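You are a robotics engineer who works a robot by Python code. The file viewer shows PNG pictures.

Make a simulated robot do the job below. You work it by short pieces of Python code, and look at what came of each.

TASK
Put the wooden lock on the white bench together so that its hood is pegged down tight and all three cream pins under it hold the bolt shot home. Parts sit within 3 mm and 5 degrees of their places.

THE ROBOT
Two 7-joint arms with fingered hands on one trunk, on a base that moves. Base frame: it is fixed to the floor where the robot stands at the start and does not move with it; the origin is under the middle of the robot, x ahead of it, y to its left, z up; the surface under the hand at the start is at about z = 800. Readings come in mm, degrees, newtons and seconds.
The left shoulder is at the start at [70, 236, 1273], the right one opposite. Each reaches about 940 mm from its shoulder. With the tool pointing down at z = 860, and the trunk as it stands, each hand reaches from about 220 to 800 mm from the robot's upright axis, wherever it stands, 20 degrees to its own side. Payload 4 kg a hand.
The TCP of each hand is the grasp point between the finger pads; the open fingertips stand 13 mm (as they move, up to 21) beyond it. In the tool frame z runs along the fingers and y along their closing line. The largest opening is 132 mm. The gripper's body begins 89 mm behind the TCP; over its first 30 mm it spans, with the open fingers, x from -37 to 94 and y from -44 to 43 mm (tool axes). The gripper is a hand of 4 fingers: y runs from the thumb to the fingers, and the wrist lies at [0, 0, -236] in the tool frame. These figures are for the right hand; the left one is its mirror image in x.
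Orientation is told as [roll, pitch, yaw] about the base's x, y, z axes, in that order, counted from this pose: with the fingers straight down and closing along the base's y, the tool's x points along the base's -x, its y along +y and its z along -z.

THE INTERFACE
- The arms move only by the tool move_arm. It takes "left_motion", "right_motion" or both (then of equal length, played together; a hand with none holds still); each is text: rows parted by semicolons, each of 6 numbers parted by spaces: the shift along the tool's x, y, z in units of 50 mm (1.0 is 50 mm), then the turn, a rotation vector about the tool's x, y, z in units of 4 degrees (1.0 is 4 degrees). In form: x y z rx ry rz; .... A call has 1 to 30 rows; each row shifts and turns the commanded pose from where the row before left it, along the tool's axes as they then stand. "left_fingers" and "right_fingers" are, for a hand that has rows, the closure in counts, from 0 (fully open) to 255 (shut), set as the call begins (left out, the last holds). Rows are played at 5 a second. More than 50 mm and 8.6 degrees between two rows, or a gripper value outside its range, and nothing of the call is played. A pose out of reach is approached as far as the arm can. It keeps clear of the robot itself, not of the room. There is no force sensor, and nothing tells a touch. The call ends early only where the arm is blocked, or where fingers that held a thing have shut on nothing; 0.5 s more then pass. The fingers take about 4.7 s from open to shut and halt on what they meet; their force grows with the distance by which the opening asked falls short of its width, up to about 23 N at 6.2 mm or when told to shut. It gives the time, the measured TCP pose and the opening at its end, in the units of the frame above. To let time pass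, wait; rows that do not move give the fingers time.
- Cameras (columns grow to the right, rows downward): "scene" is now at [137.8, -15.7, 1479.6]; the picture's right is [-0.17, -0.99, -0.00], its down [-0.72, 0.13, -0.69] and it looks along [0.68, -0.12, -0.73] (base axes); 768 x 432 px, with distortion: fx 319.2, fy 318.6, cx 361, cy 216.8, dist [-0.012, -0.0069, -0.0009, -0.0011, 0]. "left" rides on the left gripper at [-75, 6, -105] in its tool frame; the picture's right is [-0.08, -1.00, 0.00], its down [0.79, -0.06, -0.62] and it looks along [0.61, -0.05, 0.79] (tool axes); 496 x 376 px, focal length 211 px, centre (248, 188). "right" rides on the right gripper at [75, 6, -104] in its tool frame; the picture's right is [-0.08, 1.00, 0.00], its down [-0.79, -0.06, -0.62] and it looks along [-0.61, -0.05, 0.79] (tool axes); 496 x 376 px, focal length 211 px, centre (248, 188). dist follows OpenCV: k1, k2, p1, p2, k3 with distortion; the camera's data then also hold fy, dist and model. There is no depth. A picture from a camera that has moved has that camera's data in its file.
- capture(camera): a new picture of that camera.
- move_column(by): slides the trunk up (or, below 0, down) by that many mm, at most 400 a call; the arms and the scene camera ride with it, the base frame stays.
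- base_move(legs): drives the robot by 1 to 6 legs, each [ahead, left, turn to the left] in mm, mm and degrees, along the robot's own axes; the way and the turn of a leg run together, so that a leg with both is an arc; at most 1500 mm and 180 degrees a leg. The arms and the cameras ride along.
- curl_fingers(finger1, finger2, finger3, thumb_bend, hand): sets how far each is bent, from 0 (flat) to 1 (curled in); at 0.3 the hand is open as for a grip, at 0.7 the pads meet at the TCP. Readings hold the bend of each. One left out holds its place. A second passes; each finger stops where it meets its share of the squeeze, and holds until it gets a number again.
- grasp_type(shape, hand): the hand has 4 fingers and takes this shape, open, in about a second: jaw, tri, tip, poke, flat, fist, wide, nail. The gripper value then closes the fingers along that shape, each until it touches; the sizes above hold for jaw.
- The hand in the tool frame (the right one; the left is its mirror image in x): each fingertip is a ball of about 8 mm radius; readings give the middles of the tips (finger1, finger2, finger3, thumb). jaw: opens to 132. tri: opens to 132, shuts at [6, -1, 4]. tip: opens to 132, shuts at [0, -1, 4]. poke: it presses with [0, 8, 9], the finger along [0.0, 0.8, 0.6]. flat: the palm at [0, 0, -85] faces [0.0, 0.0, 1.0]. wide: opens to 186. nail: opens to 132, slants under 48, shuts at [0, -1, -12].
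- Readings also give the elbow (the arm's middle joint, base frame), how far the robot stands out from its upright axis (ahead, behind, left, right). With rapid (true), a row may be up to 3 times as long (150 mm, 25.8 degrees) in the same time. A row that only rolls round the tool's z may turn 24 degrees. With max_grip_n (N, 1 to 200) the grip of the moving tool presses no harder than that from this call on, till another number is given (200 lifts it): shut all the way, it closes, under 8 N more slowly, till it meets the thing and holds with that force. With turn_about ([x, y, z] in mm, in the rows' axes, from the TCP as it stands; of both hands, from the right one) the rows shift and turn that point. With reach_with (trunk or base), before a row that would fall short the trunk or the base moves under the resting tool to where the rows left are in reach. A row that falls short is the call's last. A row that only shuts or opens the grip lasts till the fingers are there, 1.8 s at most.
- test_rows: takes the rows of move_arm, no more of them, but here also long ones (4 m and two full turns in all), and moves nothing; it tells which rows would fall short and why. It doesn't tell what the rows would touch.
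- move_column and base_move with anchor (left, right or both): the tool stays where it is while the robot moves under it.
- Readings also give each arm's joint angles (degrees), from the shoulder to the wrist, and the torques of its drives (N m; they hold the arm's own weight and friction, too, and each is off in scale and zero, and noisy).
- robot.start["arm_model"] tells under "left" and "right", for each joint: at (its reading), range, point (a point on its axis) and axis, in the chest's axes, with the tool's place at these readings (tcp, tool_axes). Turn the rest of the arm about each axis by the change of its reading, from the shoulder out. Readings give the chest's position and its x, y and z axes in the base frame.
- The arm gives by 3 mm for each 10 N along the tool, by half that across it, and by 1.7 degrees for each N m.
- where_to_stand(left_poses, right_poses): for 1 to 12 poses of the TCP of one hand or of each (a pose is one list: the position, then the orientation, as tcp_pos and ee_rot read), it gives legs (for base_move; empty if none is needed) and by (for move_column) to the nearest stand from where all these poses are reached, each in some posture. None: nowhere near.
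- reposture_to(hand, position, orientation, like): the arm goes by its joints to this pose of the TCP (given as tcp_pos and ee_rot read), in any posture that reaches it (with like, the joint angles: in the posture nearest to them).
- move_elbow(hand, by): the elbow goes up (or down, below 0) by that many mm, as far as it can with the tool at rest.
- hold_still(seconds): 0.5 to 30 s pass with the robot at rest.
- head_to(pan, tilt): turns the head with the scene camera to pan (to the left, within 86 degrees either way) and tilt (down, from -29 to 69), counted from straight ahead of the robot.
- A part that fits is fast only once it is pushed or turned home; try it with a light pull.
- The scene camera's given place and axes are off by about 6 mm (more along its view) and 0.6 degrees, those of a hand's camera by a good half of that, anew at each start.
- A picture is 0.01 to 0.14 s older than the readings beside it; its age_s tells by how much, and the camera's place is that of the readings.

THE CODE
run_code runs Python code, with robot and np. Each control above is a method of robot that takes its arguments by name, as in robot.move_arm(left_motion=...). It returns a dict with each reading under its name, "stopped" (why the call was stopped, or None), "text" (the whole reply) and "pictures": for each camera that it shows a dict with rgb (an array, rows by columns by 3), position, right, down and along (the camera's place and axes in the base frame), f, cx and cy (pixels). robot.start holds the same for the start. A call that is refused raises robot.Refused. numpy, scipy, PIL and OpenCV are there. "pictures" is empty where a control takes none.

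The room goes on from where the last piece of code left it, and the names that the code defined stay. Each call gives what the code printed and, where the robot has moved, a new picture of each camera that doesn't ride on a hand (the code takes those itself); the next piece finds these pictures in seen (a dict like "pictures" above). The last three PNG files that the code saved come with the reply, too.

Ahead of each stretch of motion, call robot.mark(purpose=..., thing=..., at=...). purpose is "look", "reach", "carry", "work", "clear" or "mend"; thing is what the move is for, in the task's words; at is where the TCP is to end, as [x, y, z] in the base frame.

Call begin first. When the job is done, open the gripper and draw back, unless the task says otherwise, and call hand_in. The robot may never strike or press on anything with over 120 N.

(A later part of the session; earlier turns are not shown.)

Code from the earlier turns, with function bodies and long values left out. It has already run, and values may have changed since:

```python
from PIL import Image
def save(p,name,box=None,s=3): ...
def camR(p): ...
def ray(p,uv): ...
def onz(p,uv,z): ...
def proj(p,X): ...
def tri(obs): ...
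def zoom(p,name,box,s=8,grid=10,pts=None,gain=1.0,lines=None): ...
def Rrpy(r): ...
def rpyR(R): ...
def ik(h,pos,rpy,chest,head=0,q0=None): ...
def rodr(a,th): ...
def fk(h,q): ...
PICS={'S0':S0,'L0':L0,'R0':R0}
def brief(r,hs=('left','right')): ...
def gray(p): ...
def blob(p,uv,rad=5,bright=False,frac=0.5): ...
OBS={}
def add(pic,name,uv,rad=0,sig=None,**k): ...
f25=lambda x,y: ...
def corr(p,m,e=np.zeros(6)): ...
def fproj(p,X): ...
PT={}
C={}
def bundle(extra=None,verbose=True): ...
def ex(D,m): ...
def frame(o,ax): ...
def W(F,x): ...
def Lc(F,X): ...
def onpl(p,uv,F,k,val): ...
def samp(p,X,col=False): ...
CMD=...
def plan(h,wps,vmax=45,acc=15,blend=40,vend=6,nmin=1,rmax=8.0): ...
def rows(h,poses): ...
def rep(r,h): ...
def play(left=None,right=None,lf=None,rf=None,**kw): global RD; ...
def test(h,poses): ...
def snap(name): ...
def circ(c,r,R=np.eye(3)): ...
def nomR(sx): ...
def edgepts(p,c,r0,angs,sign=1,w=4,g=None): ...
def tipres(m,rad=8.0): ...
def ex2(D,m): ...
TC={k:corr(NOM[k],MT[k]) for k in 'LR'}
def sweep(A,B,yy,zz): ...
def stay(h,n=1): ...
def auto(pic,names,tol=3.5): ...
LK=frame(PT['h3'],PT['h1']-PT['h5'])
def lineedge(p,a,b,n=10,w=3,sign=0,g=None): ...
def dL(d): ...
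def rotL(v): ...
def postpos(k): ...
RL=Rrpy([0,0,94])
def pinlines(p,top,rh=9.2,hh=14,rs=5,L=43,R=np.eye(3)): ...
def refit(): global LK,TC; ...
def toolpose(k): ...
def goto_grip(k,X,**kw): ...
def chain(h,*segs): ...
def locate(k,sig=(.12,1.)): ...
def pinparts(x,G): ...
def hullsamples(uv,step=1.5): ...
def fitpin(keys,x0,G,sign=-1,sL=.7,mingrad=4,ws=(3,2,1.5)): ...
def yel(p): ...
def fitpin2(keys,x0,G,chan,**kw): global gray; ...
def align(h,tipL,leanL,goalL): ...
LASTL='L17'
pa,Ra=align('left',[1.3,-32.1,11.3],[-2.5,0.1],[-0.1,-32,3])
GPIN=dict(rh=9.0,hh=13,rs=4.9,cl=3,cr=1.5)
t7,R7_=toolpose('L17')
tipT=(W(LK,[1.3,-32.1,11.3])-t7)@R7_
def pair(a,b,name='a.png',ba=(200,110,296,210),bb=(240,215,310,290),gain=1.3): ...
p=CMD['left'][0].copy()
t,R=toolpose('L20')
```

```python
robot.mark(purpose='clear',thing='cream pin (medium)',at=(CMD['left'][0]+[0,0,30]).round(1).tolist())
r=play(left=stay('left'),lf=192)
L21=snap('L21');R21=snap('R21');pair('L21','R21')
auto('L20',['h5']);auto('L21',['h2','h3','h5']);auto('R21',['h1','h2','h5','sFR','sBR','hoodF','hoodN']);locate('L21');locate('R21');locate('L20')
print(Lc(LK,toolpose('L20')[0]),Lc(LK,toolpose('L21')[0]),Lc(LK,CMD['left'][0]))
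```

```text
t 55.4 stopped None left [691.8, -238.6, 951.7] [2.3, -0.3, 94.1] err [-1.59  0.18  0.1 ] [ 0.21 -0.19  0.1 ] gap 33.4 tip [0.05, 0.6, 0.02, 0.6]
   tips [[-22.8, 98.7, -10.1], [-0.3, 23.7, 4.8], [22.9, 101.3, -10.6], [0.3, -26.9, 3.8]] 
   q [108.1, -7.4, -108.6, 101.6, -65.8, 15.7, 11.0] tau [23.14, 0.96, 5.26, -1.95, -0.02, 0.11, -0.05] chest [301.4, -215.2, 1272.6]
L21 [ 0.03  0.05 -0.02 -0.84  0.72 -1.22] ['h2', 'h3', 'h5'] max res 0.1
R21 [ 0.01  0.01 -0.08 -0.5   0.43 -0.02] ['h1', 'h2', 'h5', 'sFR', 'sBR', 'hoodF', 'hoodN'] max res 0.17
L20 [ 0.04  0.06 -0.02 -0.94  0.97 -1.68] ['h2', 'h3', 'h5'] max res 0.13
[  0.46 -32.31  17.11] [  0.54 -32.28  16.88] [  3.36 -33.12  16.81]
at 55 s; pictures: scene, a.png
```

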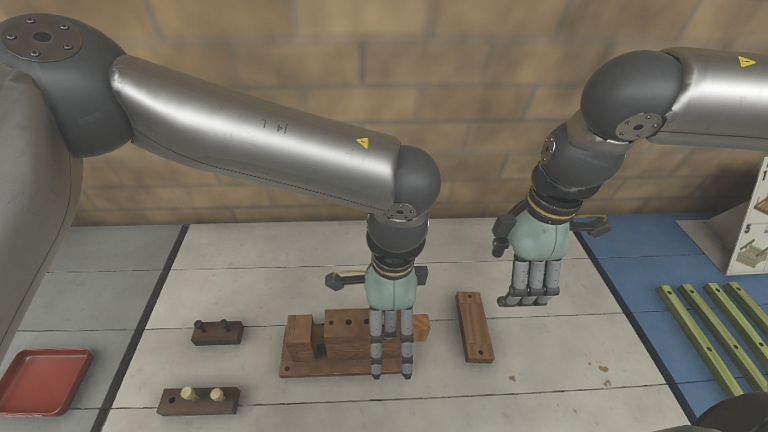

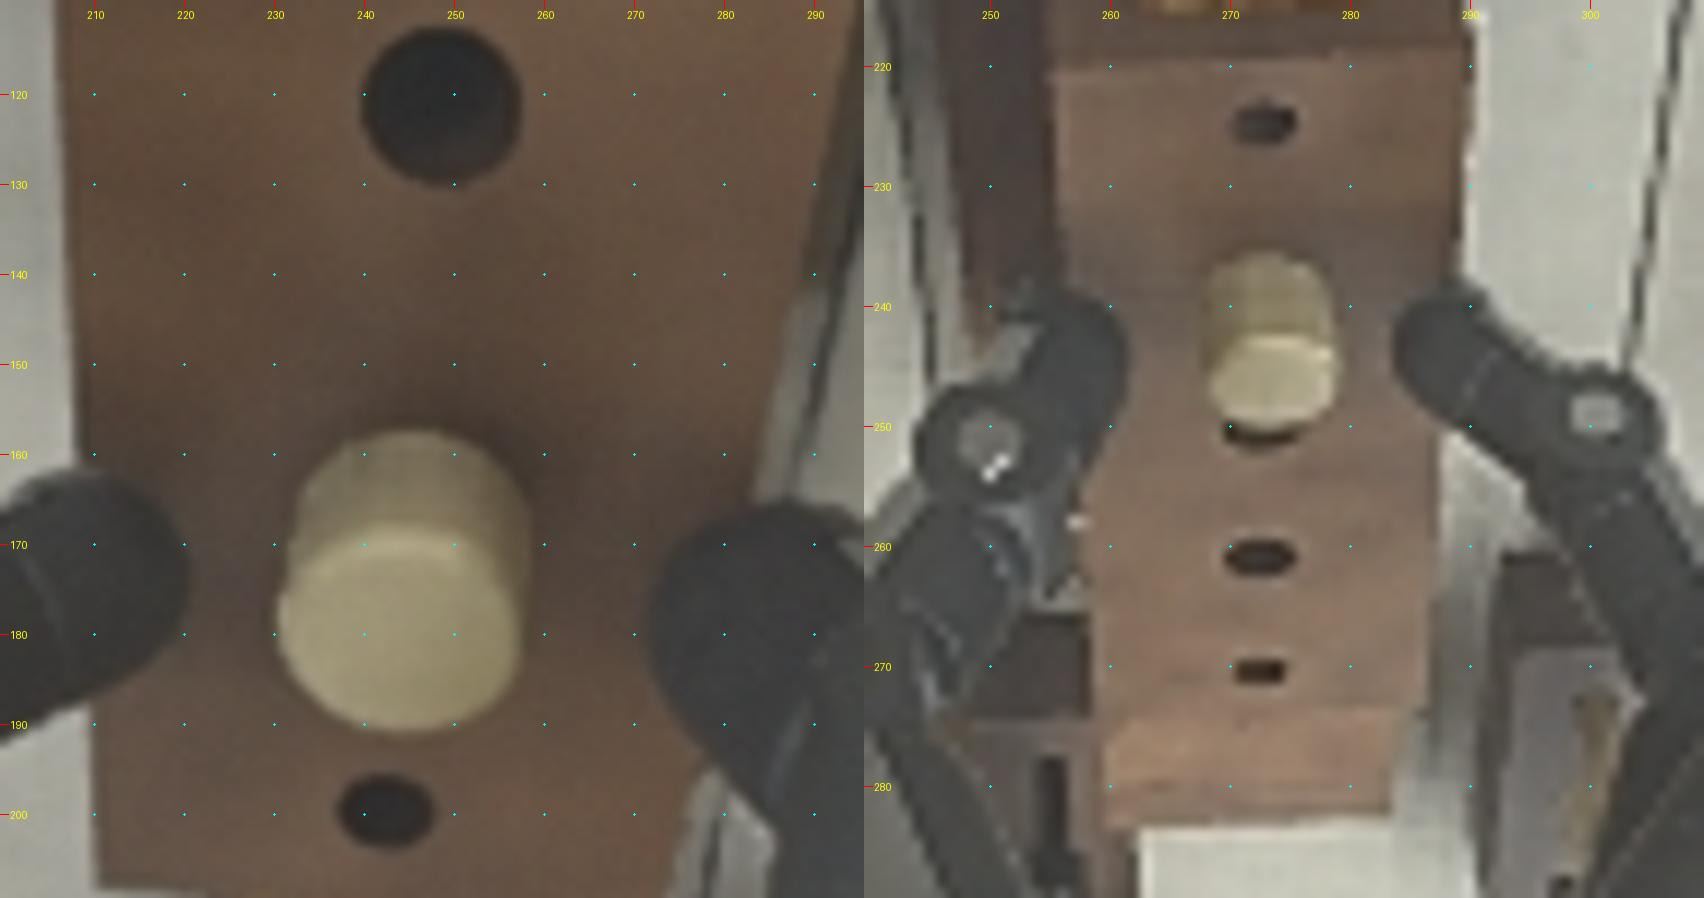

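```python
print('pin top',Lc(LK,tri([(C['L21'],(244.0,179.6)),(C['R21'],(273.6,246.4))])[0]))
GP=np.array([0,0.0,-1.6])
p=CMD['left'][0].copy();hov=PT['pin3']+[4.7,-.2,30]
robot.mark(purpose='reach',thing='cream pin (short)',at=(PT['pin3']+[0,0,-1.5]).round(1).tolist())
ps=plan('left',[(p+[0,0,36],Ra),([610,-20,975],RL),(hov+[0,0,25],RL),(hov,RL)],vmax=45,acc=8,vend=6,blend=[14,50,25])
r=play(left=ps)
L22=snap('L22');auto('L22',['sFL','sBL'])
zoom(L22,'a.png',(185,80,315,235),8,10,gain=1.3,lines=sum([pinlines(C['L22'],PT[k],9.1,13,5,PT[k][2]-828) for k in('pin2','pin3')],[]))
print(fproj(C['L22'],np.array([PT['pin2'],PT['pin3']])))
```

```text
pin top [  0.06 -32.15  15.95]
t 58.7 stopped None left [580.2, 53.9, 893.0] [0.0, 0.2, 94.1] err [-3.18  1.34 -0.65] [-0.2  -0.01  0.1 ] gap 33.4 tip [0.01, 0.6, 0.03, 0.6]
   tips [[-23.4, 102.8, -12.1], [-0.3, 23.7, 4.8], [22.9, 100.3, -10.1], [0.3, -26.9, 3.8]] 
   q [106.2, 44.1, -125.6, 139.9, -65.1, -10.3, -8.1] tau [18.94, -2.57, 3.72, 0.95, 0.04, 0.16, -0.04] chest [302.1, -213.6, 1272.0]
[[248.46 103.8 ]
 [243.75 159.35]]
at 59 s; pictures: scene, a.png
```

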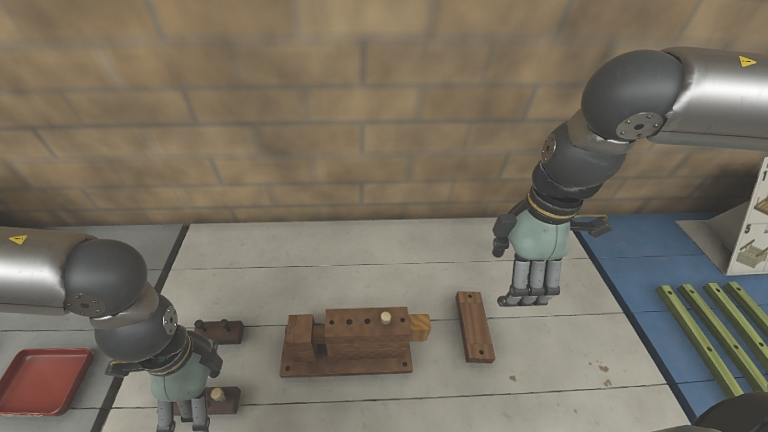

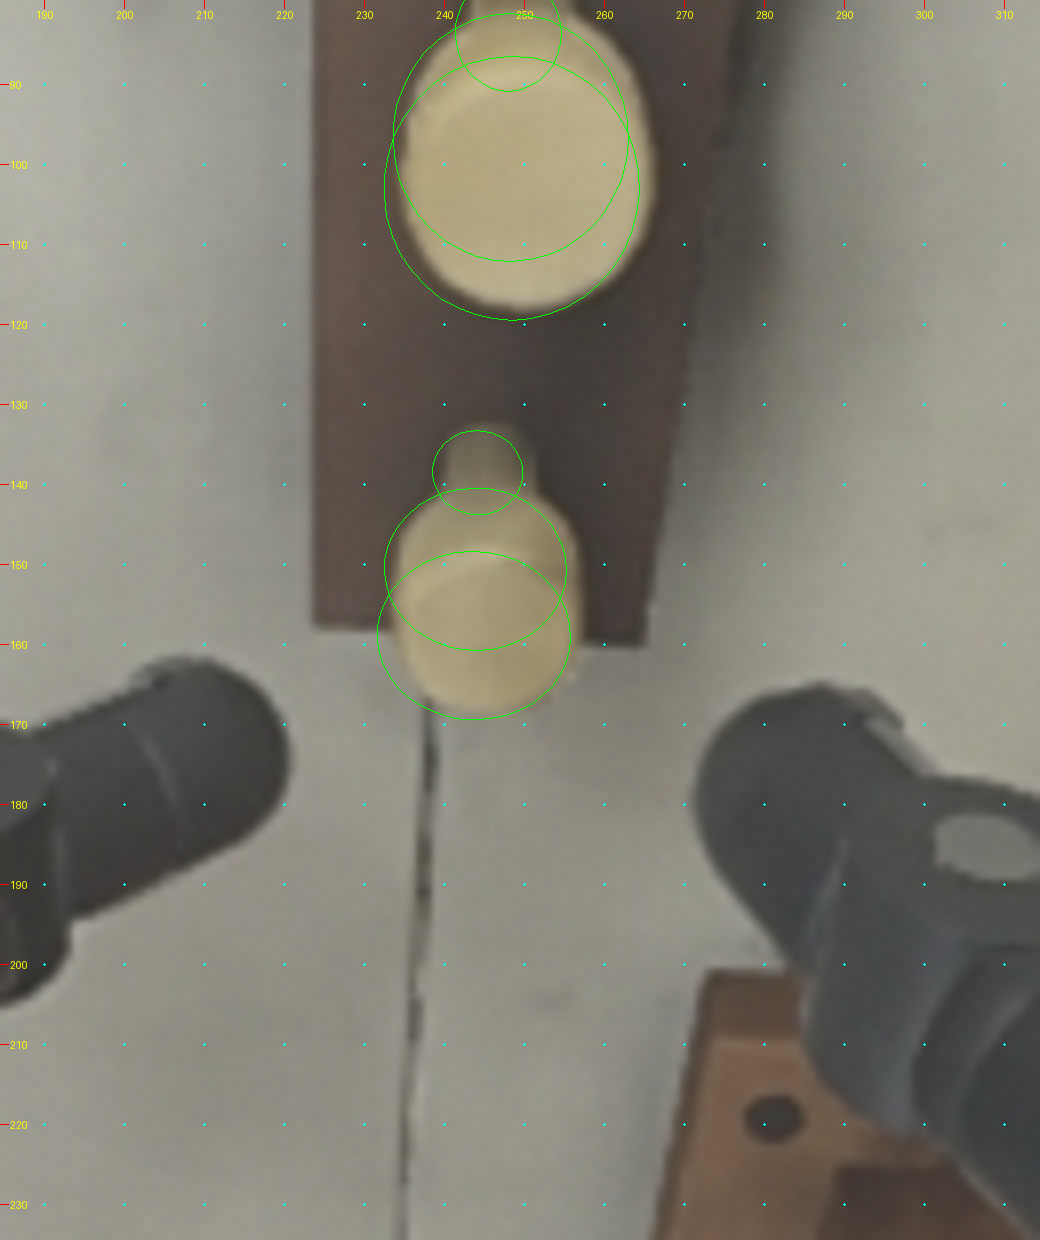

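```python
add('L22','pin2',(250.5,102.8),0,.3);add('L22','pin3',(245.4,158.6),0,.3);add('L22','rackBRtop',(265.2,160.4),0,.4);locate('L22')
r=goto_grip('L22',PT['pin3'])
L23=snap('L23')
zoom(L23,'a.png',(185,110,315,235),9,10,gain=1.3,lines=pinlines(TC['L'],GP,9.0,13,5,36,np.diag([1,-1,-1.])))
```

```text
L22 [-0.04 -0.01  0.33 -1.01  0.74 -0.37] ['sFL', 'sBL', 'pin2', 'pin3', 'rackBRtop'] max res 2.64
move [  0.25  -1.49 -31.82]
t 60.5 stopped None left [581.6, 50.4, 861.9] [-0.1, 0.2, 94.1] err [-2.03 -0.67  0.07] [-0.19 -0.11  0.1 ] gap 33.4 tip [0.01, 0.6, 0.03, 0.6]
   tips [[-23.4, 102.8, -12.1], [-0.3, 23.7, 4.8], [22.9, 100.3, -10.1], [0.3, -26.9, 3.8]] 
   q [99.0, 43.6, -124.3, 136.6, -65.1, -15.3, -10.4] tau [20.22, -2.35, 4.12, 1.12, -0.11, 0.1, -0.03] chest [302.1, -213.6, 1271.9]
at 61 s; pictures: scene, a.png
```

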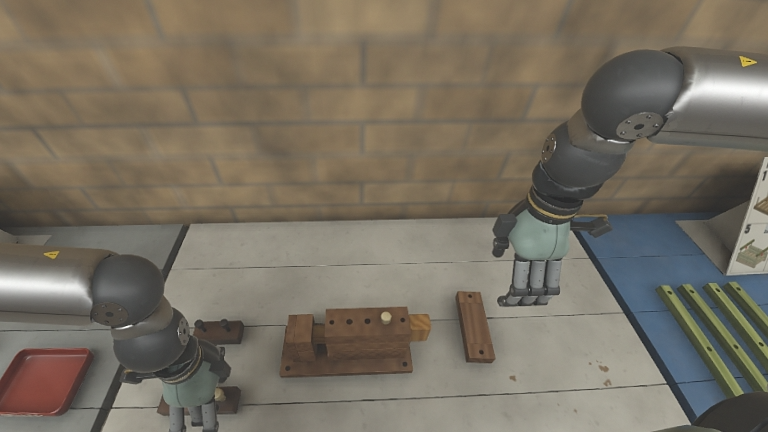

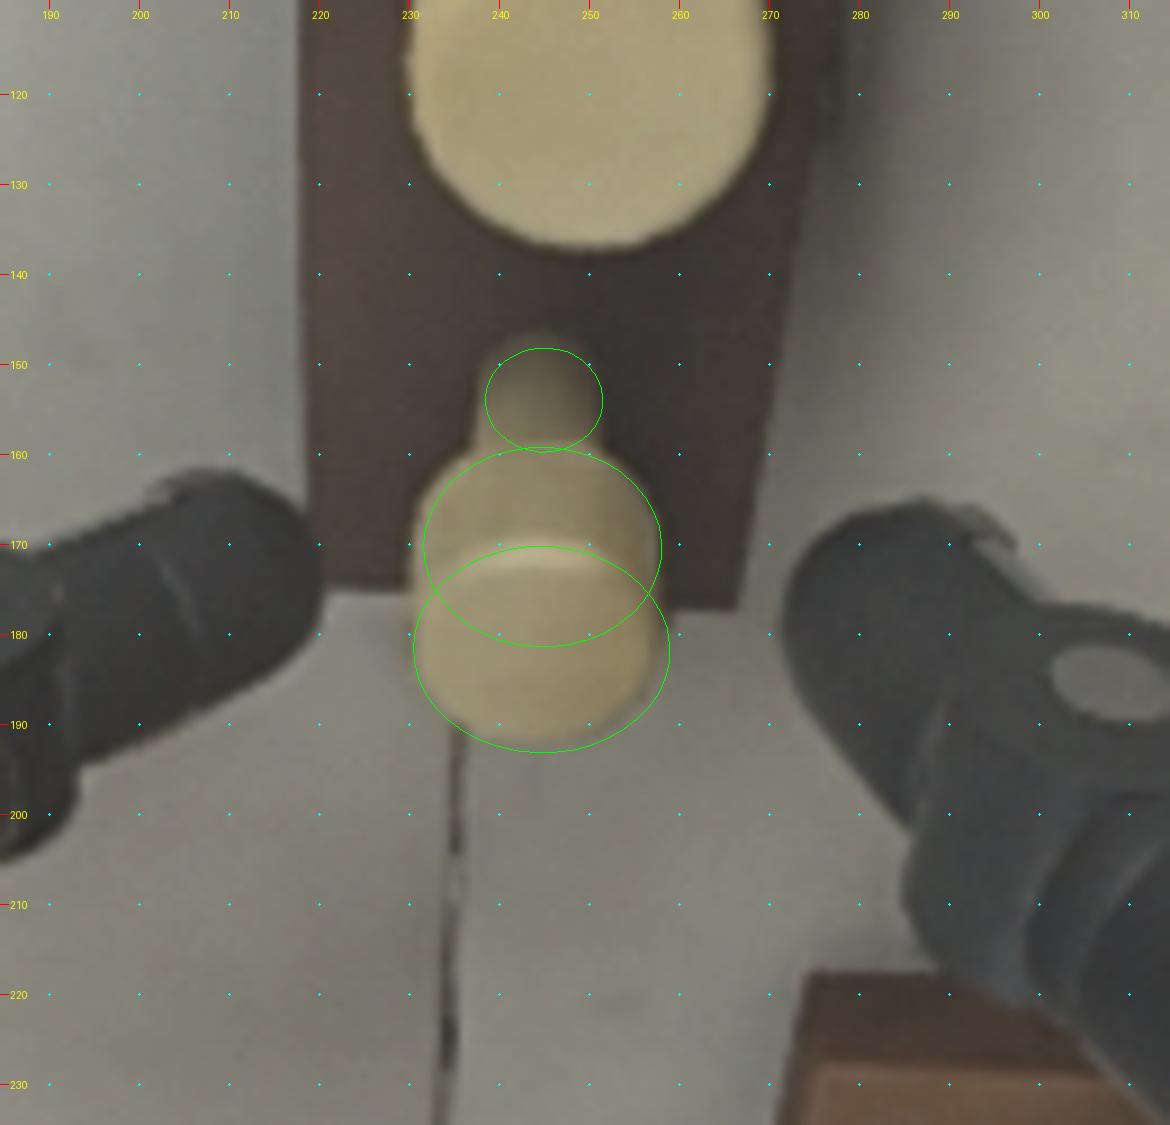

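```python
OBS.pop(('L22','sBL'),None)
r=play(left=[(CMD['left'][0]+RL@np.array([-.4,.3,0]),RL)],lf=255,max_grip_n=10)
L24=snap('L24')
assert 12<r['left_finger_gap']<19
p=CMD['left'][0].copy();tg=W(LK,[2.3,-.5,66])
robot.mark(purpose='carry',thing='cream pin (short)',at=(PT['h3']+[0,0,16]).round(1).tolist())
ps=plan('left',[(p+[0,0,65],RL),([660,-20,1005],RL),([686,-130,1018],RL),(tg,RL)],vmax=42,acc=5,vend=5,blend=[28,40,40])
r=play(left=ps)
L25=snap('L25');R25=snap('R25')
auto('L25',['h1','h2','hoodN']);auto('R25',['h5','sFR','sBR','hoodF','hoodN']);locate('L25');locate('R25')
t,R=toolpose('L25');print(Lc(LK,t),rpyR(R))
x,tip,z=fitpin2(['L25','R25'],np.r_[t+R@[0,0,-1.6],0,-1,59.2],GPIN,{'R25':yel},sL=.1)
pair('L25','R25',ba=(200,80,296,210),bb=(240,220,310,295))
```

```text
t 62.2 stopped None left [580.6, 50.6, 862.2] [-0.1, 0.2, 94.1] err [-2.7  -0.85  0.37] [-0.19 -0.11  0.1 ] gap 14.3 tip [0.09, 0.66, 0.1, 0.66]
   tips [[-22.9, 95.5, -6.2], [0.1, 15.4, 4.6], [22.3, 93.8, -4.3], [0.2, -15.2, 3.4]] 
   q [98.9, 43.7, -124.4, 136.5, -65.0, -15.5, -10.6] tau [19.48, -2.13, 4.08, 1.35, -0.01, 0.02, -0.04] chest [302.1, -213.6, 1271.9]
t 66.6 stopped None left [687.5, -207.0, 999.8] [-0.1, 0.2, 94.1] err [-2.55 -0.68 -0.99] [-0.19 -0.11  0.1 ] gap 14.0 tip [0.26, 0.66, 0.25, 0.66]
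   tips [[-23.5, 78.5, 4.0], [0.1, 15.4, 4.6], [22.7, 78.7, 3.9], [0.2, -15.2, 3.4]] 
   q [111.8, -0.2, -102.9, 109.5, -70.4, 16.1, 12.1] tau [23.65, 1.23, 5.36, -2.16, -0.11, -0.01, -0.02] chest [302.7, -216.0, 1271.8]
L25 [ 0.01  0.02  0.   -0.39  0.51  1.4 ] ['h1', 'h2', 'hoodN'] max res 0.08
R25 [ 0.03  0.01 -0.06 -0.44  0.42  0.08] ['h5', 'sFR', 'sBR', 'hoodF', 'hoodN'] max res 0.15
[-1.01 -0.65 65.9 ] [-0.06  0.05 93.94]
top [-1.33 -0.42 68.47] tip [0.05 0.47 9.33] lean deg [-1.34 -0.86] L 59.17 rms px 0.47 126
at 67 s; pictures: scene, fit.png, a.png
```

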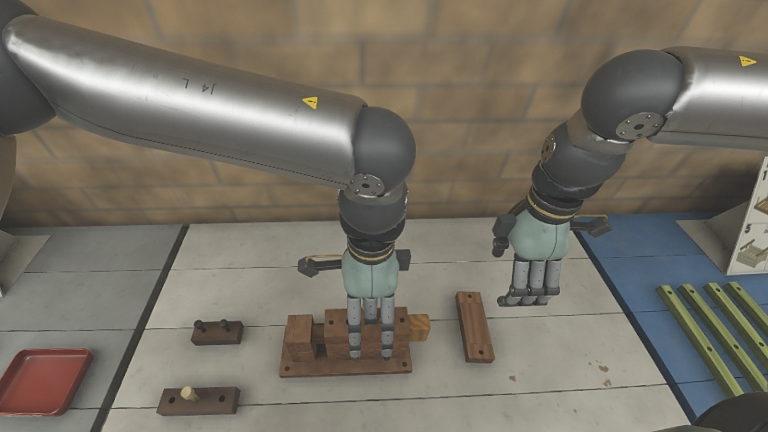

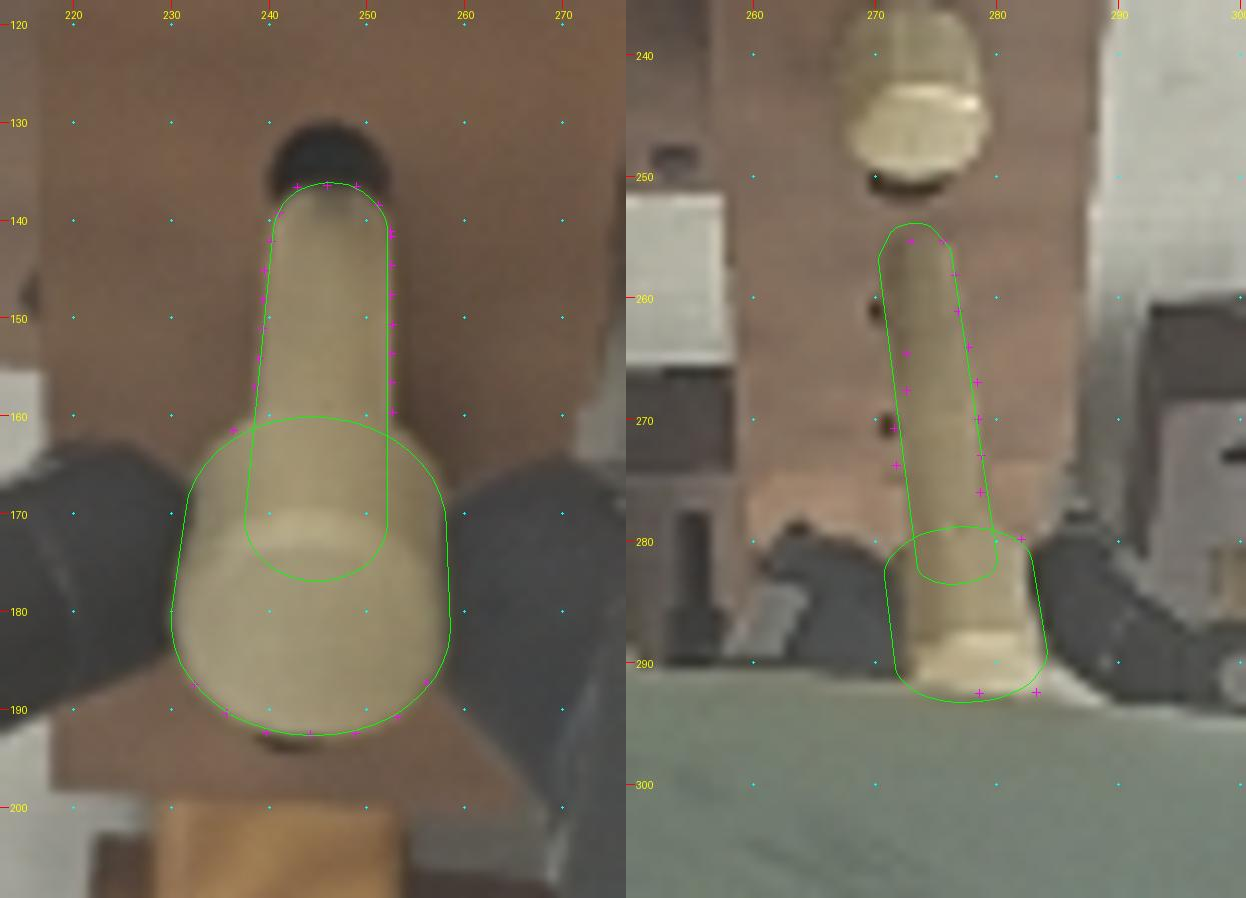

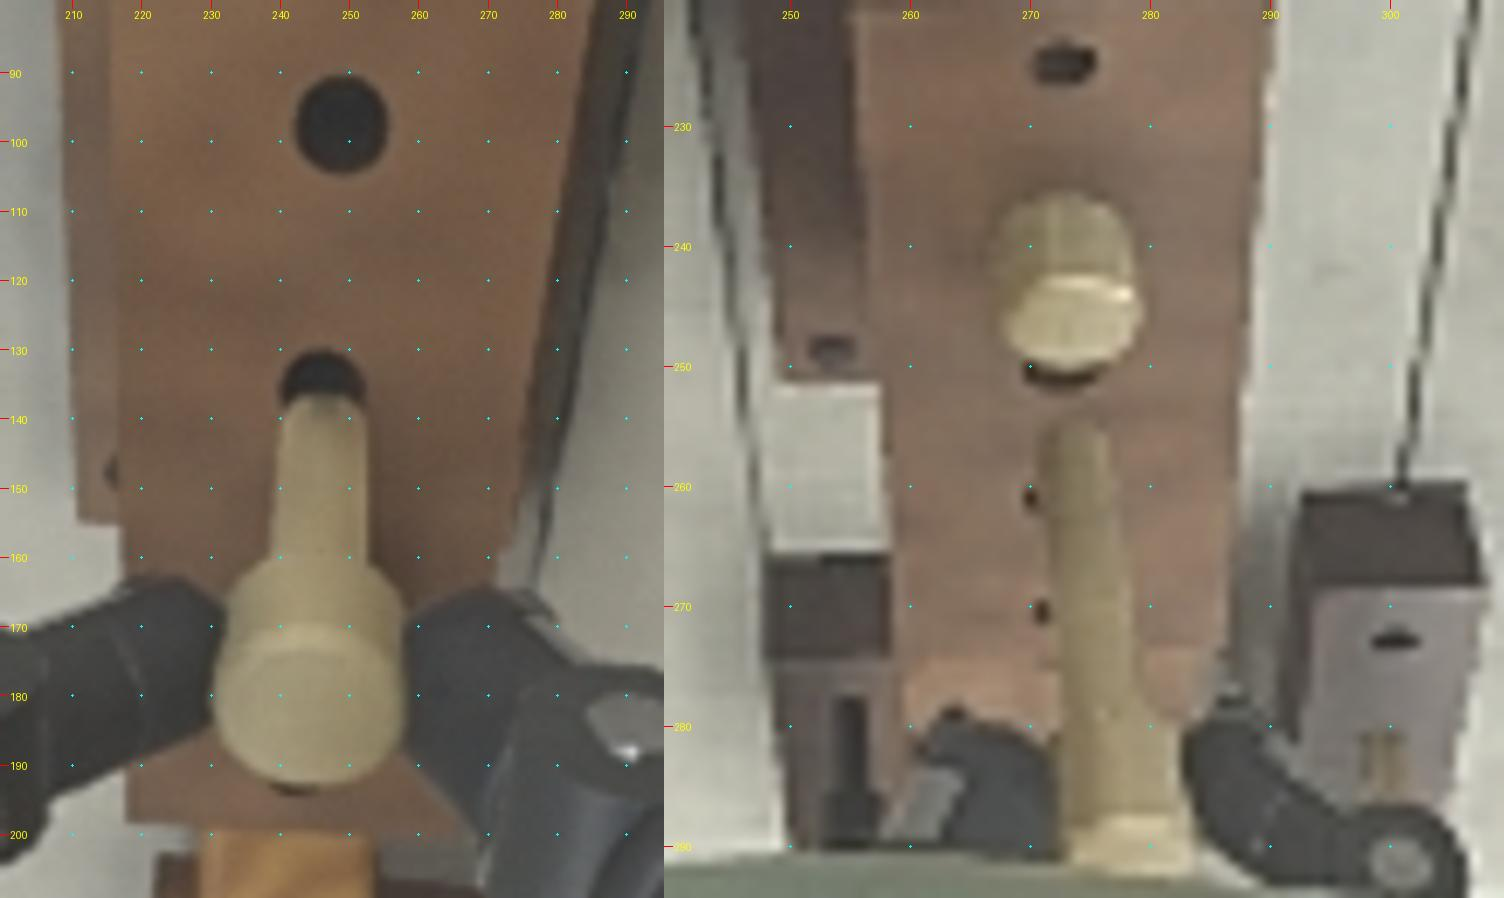

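```python
LASTL='L25';tipT=(W(LK,[.05,.4,9.2])-t)@R
pa,Ra=align('left',[.05,.4,9.2],[-1.3,-.7],[-0.1,-.2,4.5])
r=play(left=[(pa+[0,0,-z_],Ra) for z_ in(0,1.5,3.5,6,9,12.5,16.5,20)])
L26=snap('L26');R26=snap('R26');pair('L26','R26',ba=(200,80,296,210),bb=(240,220,310,295))
auto('L26',['h1','h2']);locate('L26');t,R=toolpose('L26');print(Lc(LK,t),'tip carried',Lc(LK,t+R@tipT))
```

```text
t 68.5 stopped None left [689.7, -207.1, 974.8] [1.4, 0.7, 94.0] err [-1.48 -0.95 -1.31] [-0.01  0.1  -0.01] gap 14.3 tip [0.27, 0.66, 0.25, 0.66]
   tips [[-22.8, 76.8, 4.5], [0.1, 15.4, 4.6], [22.7, 78.7, 3.9], [0.2, -15.2, 3.4]] 
   q [108.8, -0.2, -105.0, 108.2, -68.8, 14.3, 10.5] tau [23.56, 0.44, 5.56, -1.75, 0.14, 0.03, -0.03] chest [302.9, -215.9, 1271.8]
L26 [ 0.03  0.03 -0.01 -0.49  0.9   0.05] ['h1', 'h2'] max res 0.08
[-0.06 -0.35 41.36] tip carried [ -0.4    0.06 -15.36]
at 69 s; pictures: scene, a.png
```

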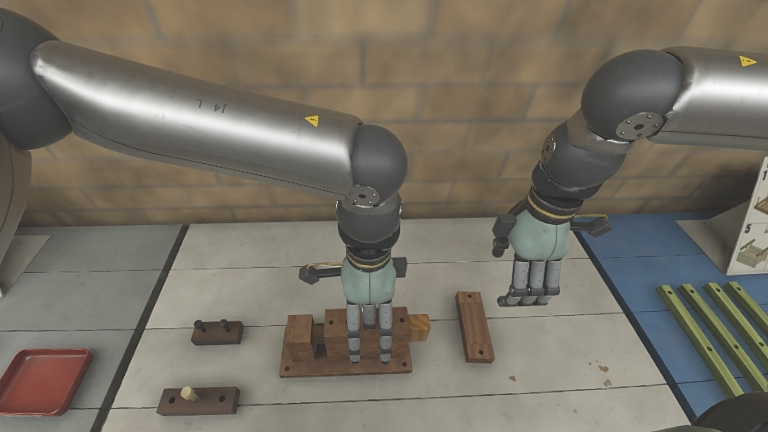

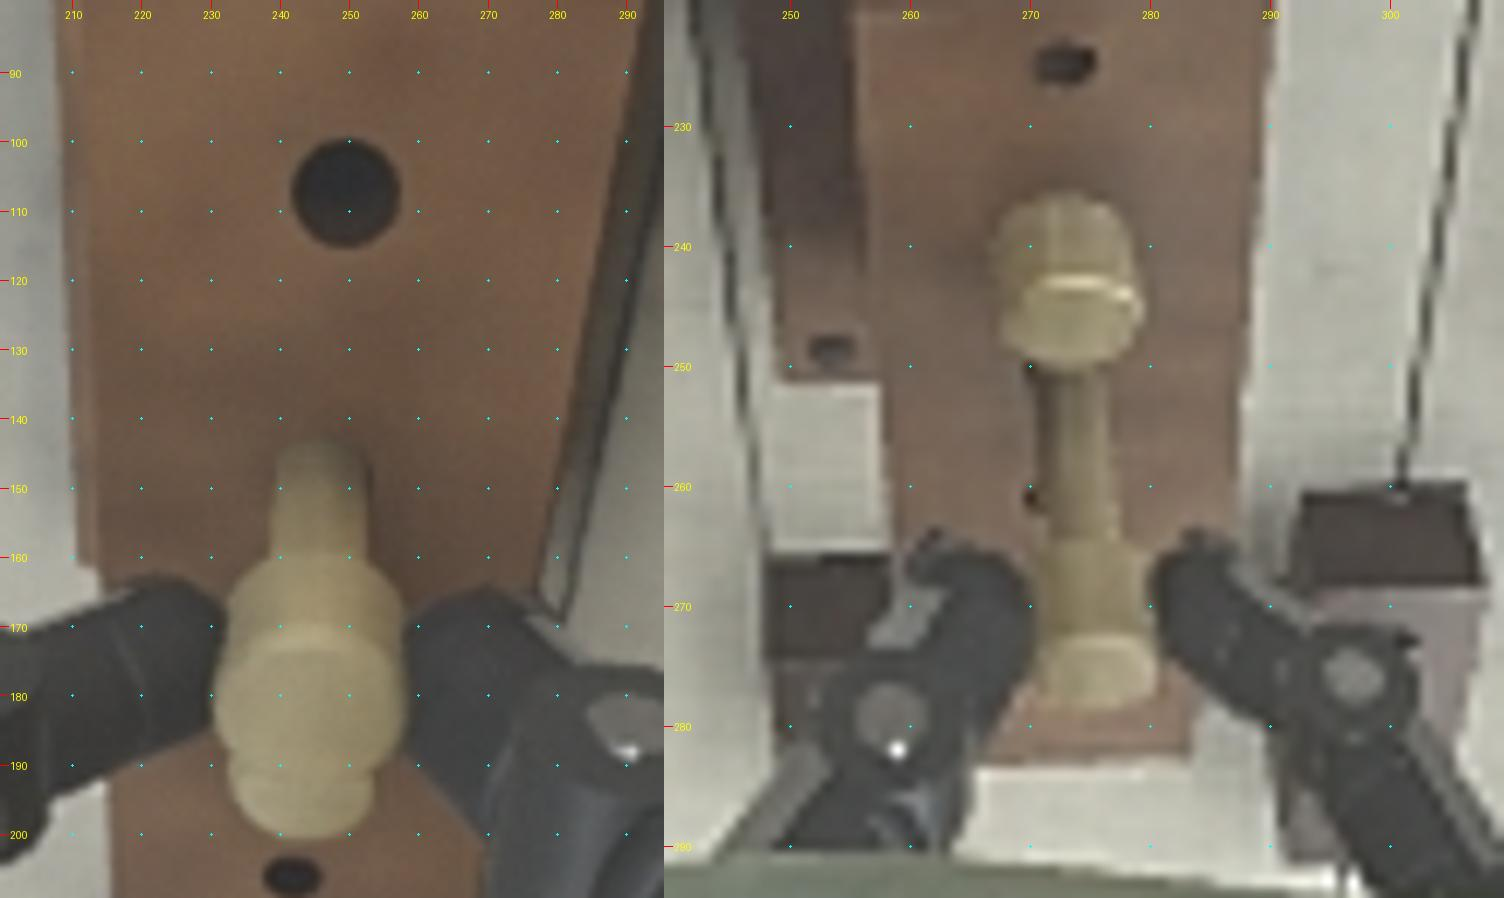

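```python
p=CMD['left'][0].copy()
r=play(left=plan('left',[(p+dL([.2,0,-25]),Ra)],vmax=6,acc=4,vend=3))
L27=snap('L27')
robot.mark(purpose='clear',thing='cream pin (short)',at=(CMD['left'][0]+[0,0,36]).round(1).tolist())
r=play(left=stay('left'),lf=192)
L28=snap('L28');R28=snap('R28');pair('L28','R28',ba=(200,100,296,230),bb=(240,220,310,295))
auto('L28',['h1','h2']);auto('R28',['h1','h5','sFR','sBR','hoodF','hoodN']);locate('L28');locate('R28')
print(fproj(C['L28'],W(LK,[0,0,16])),fproj(C['R28'],W(LK,[0,0,16])))
```

```text
t 70.1 stopped None left [688.9, -206.3, 951.1] [1.4, 0.7, 94.0] err [-2.48 -0.17 -0.01] [-0.01  0.1  -0.01] gap 14.3 tip [0.27, 0.66, 0.25, 0.66]
   tips [[-22.8, 76.8, 4.5], [0.1, 15.4, 4.6], [22.7, 78.7, 3.9], [0.2, -15.2, 3.4]] 
   q [106.3, -0.9, -107.2, 107.4, -67.6, 11.6, 10.0] tau [23.26, 0.19, 5.28, -1.78, 0.09, -0.01, -0.07] chest [302.8, -215.9, 1271.8]
t 71.8 stopped None left [688.9, -206.2, 951.3] [1.4, 0.7, 94.0] err [-2.48 -0.07  0.19] [-0.01  0.1  -0.01] gap 32.9 tip [0.01, 0.6, 0.04, 0.6]
   tips [[-23.6, 102.3, -12.4], [0.6, 24.0, 5.5], [23.2, 99.3, -8.4], [0.8, -26.4, 3.4]] 
   q [106.3, -0.9, -107.2, 107.4, -67.6, 11.6, 10.0] tau [23.49, 0.26, 5.36, -1.46, 0.01, 0.1, -0.01] chest [302.8, -215.9, 1271.8]
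L28 [-0.02 -0.02  0.    0.41 -0.62  0.33] ['h1', 'h2'] max res 0.06
R28 [ 0.01  0.02 -0.07 -0.43  0.4   0.11] ['h1', 'h5', 'sFR', 'sBR', 'hoodF', 'hoodN'] max res 0.16
[[243.97 180.14]] [[273.51 258.55]]
at 72 s; pictures: scene, a.png
```

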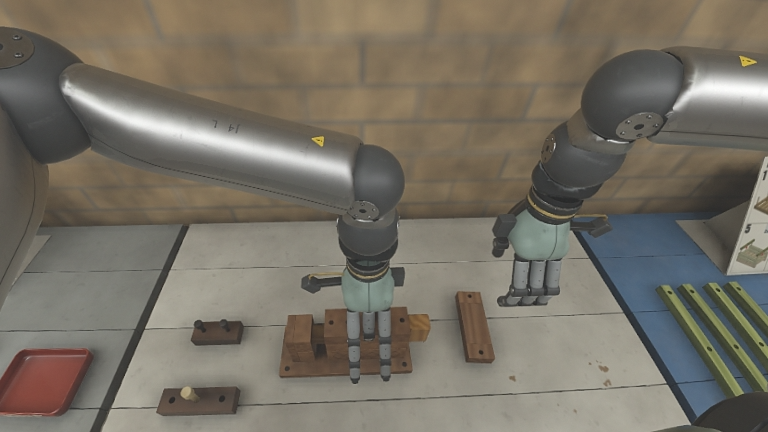

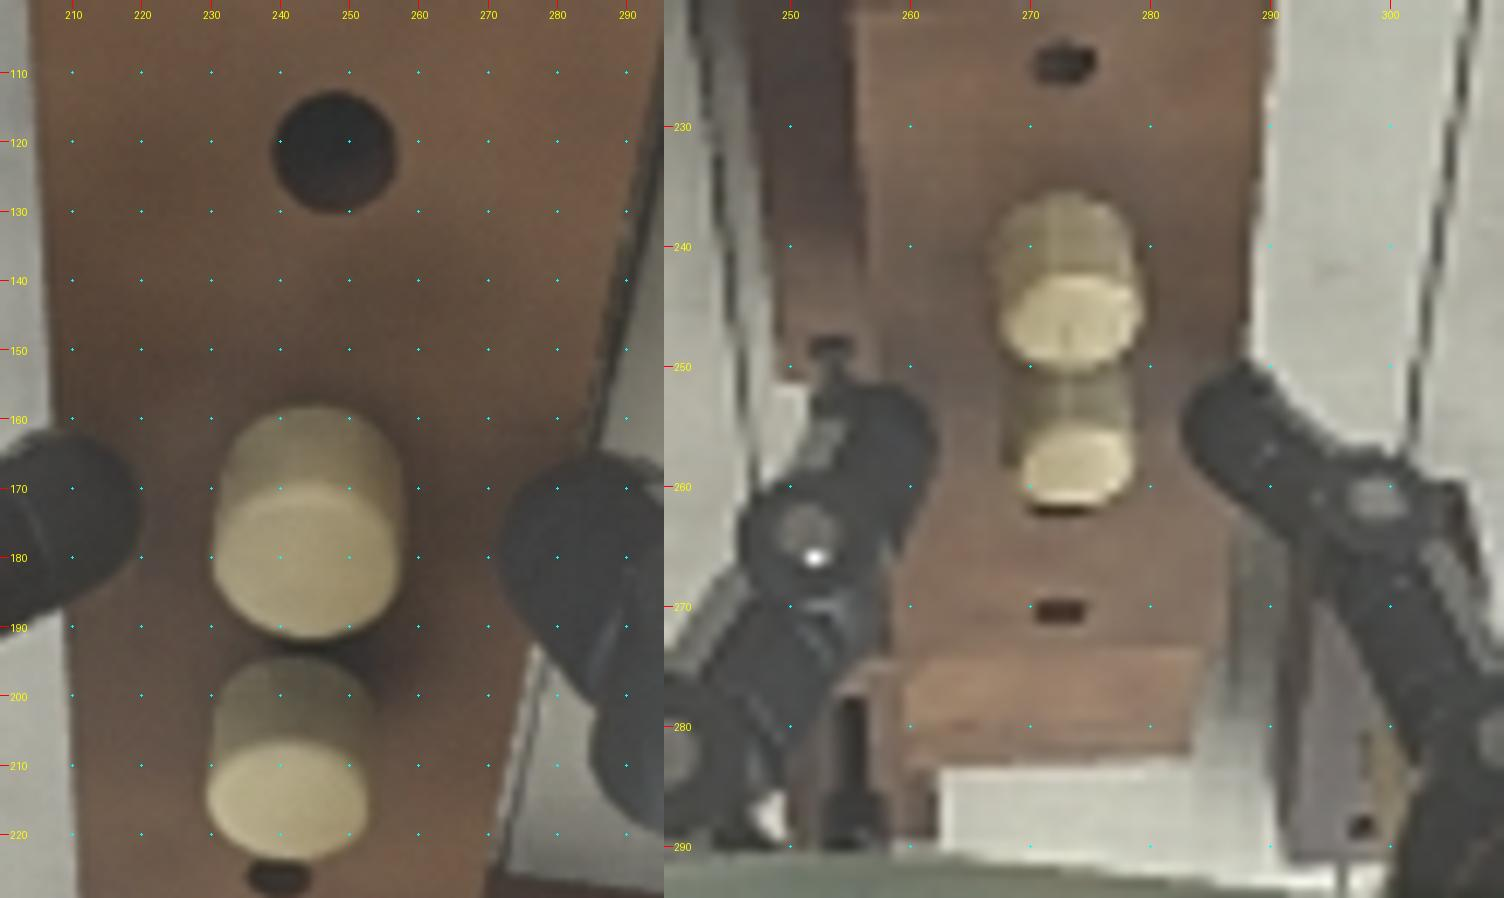

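```python
p=CMD['left'][0].copy();hov=PT['pin2']+[4.6,-.7,28]
robot.mark(purpose='reach',thing='cream pin (long)',at=(PT['pin2']+[0,0,-1.5]).round(1).tolist())
ps=plan('left',[(p+[0,0,36],Ra),([610,15,978],RL),(hov+[0,0,22],RL),(hov,RL)],vmax=45,acc=8,vend=6,blend=[14,50,25])
r=play(left=ps)
L29=snap('L29');auto('L29',['sFL'])
zoom(L29,'a.png',(185,80,315,235),8,10,gain=1.3,lines=sum([pinlines(C['L29'],PT[k],9.0,13,5,PT[k][2]-828) for k in('pin2',)],[]))
print(fproj(C['L29'],np.array([PT['pin2'],PT['rackBRtop']])))
```

```text
t 75.5 stopped None left [577.5, 96.4, 904.5] [0.2, -0.1, 94.0] err [-2.69 -0.18 -0.75] [0.09 0.21 0.  ] gap 33.0 tip [0.01, 0.6, 0.02, 0.6]
   tips [[-23.6, 102.3, -12.4], [0.6, 24.0, 5.5], [23.3, 100.1, -9.9], [0.8, -26.4, 3.4]] 
   q [106.8, 54.7, -123.7, 139.8, -69.7, -8.5, -17.1] tau [17.35, -3.26, 4.21, 0.6, 0.0, -0.01, -0.02] chest [301.8, -213.3, 1272.7]
[[244.09 157.25]
 [258.54 188.13]]
at 76 s; pictures: scene, a.png
```

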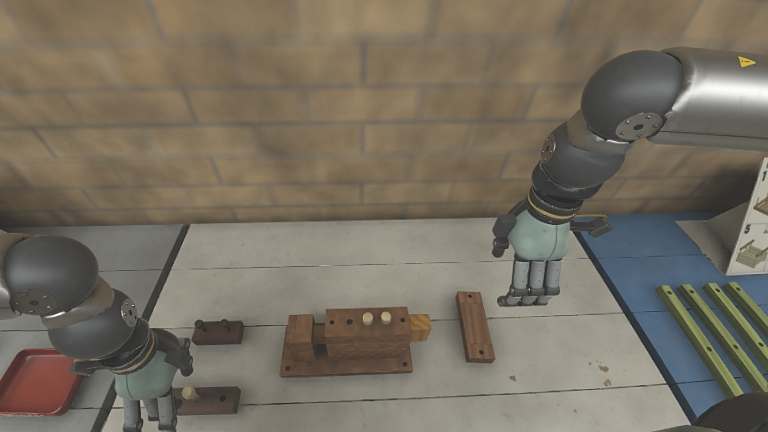

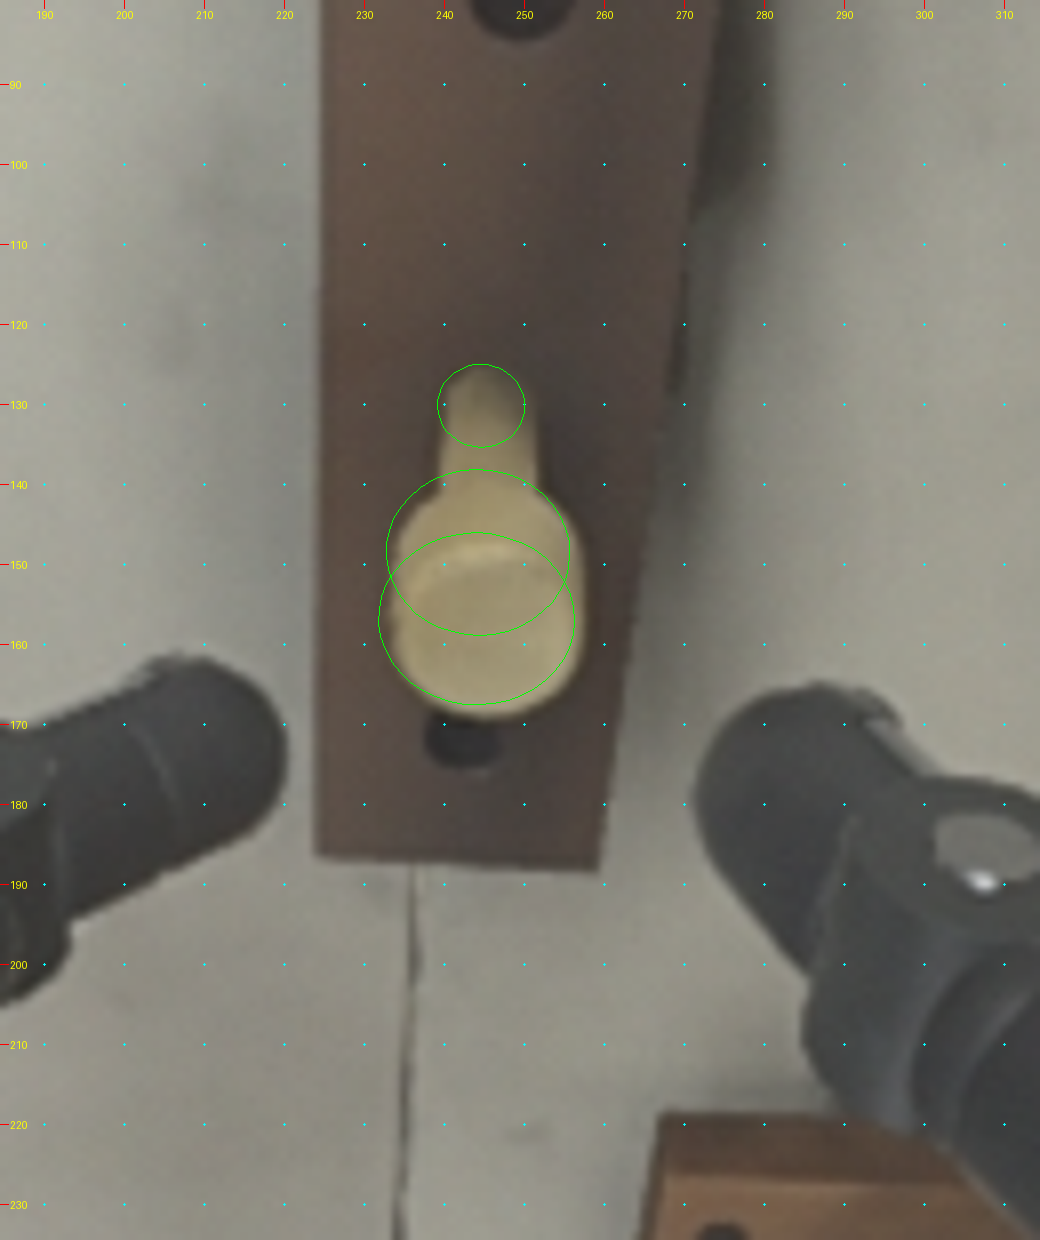

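```python
add('L29','pin2',(245.5,158.7),0,.2);add('L29','rackBRtop',(259.3,188.7),0,.4);locate('L29')
r=goto_grip('L29',PT['pin2']+[0,.3,0])
L30=snap('L30')
zoom(L30,'a.png',(185,110,315,235),9,10,gain=1.3,lines=pinlines(TC['L'],GP,9.0,13,5,50,np.diag([1,-1,-1.])))
```

```text
L29 [ 0.03 -0.02  0.02 -1.02 -0.96 -0.9 ] ['sFL', 'pin2', 'rackBRtop'] max res 0.18
move [  0.3    0.47 -29.03]
t 76.6 stopped None left [577.9, 97.7, 876.4] [0.2, -0.1, 94.0] err [-2.58  0.65  0.18] [0.09 0.21 0.  ] gap 33.0 tip [0.01, 0.6, 0.02, 0.6]
   tips [[-23.6, 102.3, -12.4], [0.6, 24.0, 5.5], [23.3, 100.1, -9.9], [0.8, -26.4, 3.4]] 
   q [102.2, 53.7, -125.0, 137.0, -67.3, -12.8, -19.4] tau [18.62, -2.2, 4.12, 1.3, -0.02, 0.0, -0.07] chest [301.8, -213.2, 1272.7]
at 77 s; pictures: scene, a.png
```

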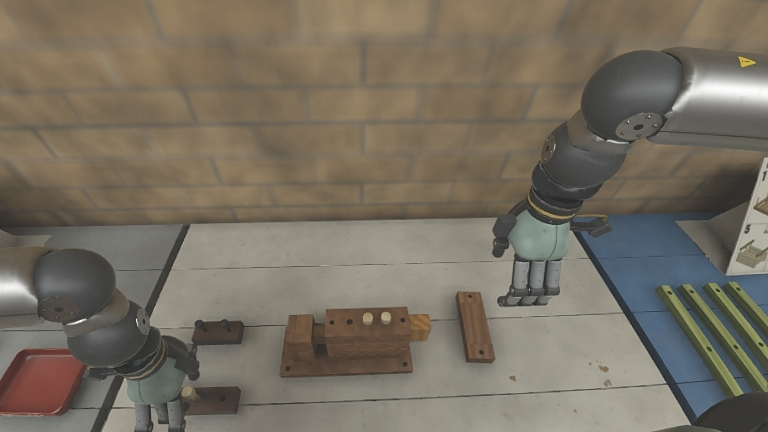

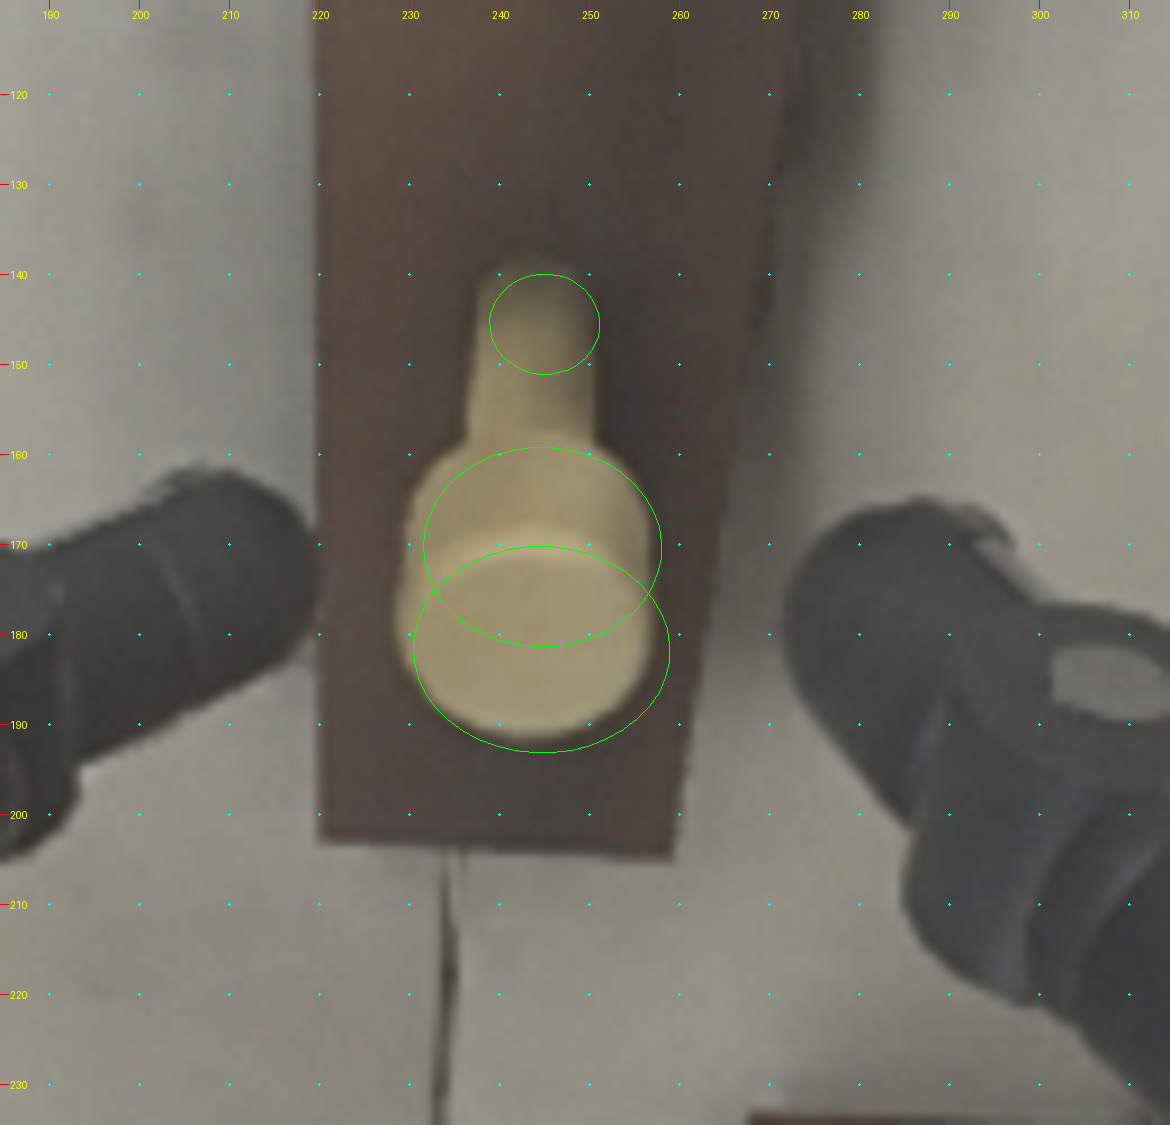

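```python
r=play(left=[(CMD['left'][0]+RL@np.array([-.6,.8,.6]),RL)],lf=255,max_grip_n=10)
assert 12<r['left_finger_gap']<19
p=CMD['left'][0].copy();tg=W(LK,[2.6,31.6,79])
robot.mark(purpose='carry',thing='cream pin (long)',at=(PT['h2']+[0,0,16]).round(1).tolist())
ps=plan('left',[(p+[0,0,60],RL),([660,10,1015],RL),([684,-105,1030],RL),(tg,RL)],vmax=42,acc=5,vend=5,blend=[28,40,40])
r=play(left=ps)
L31=snap('L31');R31=snap('R31')
auto('L31',['h1','hoodN']);auto('R31',['h5','sFR','sBR','hoodF','hoodN']);locate('L31');locate('R31')
t,R=toolpose('L31');print(Lc(LK,t),rpyR(R),fproj(C['L31'],PT['h2']))
x,tip,z=fitpin2(['L31','R31'],np.r_[t+R@[0,0,-1.9],0,-1,73.],GPIN,{'R31':yel},sL=.1)
pair('L31','R31',ba=(200,80,296,210),bb=(240,220,310,295))
```

```text
t 77.3 stopped None left [575.6, 96.9, 875.9] [0.2, -0.1, 94.0] err [-4.04 -0.69  0.28] [0.09 0.21 0.  ] gap 21.7 tip [0.01, 0.64, 0.03, 0.63]
   tips [[-23.6, 102.3, -12.4], [-0.9, 19.3, 4.9], [22.3, 99.9, -9.3], [-0.3, -19.3, 3.8]] 
   q [102.1, 54.0, -125.1, 137.1, -67.2, -13.0, -19.6] tau [18.03, -2.44, 4.05, 1.13, -0.08, 0.04, -0.05] chest [301.7, -213.2, 1272.7]
Traceback (most recent call last):
  File "code51", line 3, in <module>
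    assert 12<r['left_finger_gap']<19
           ^^^^^^^^^^^^^^^^^^^^^^^^^^
AssertionError
at 77 s; pictures: scene
```

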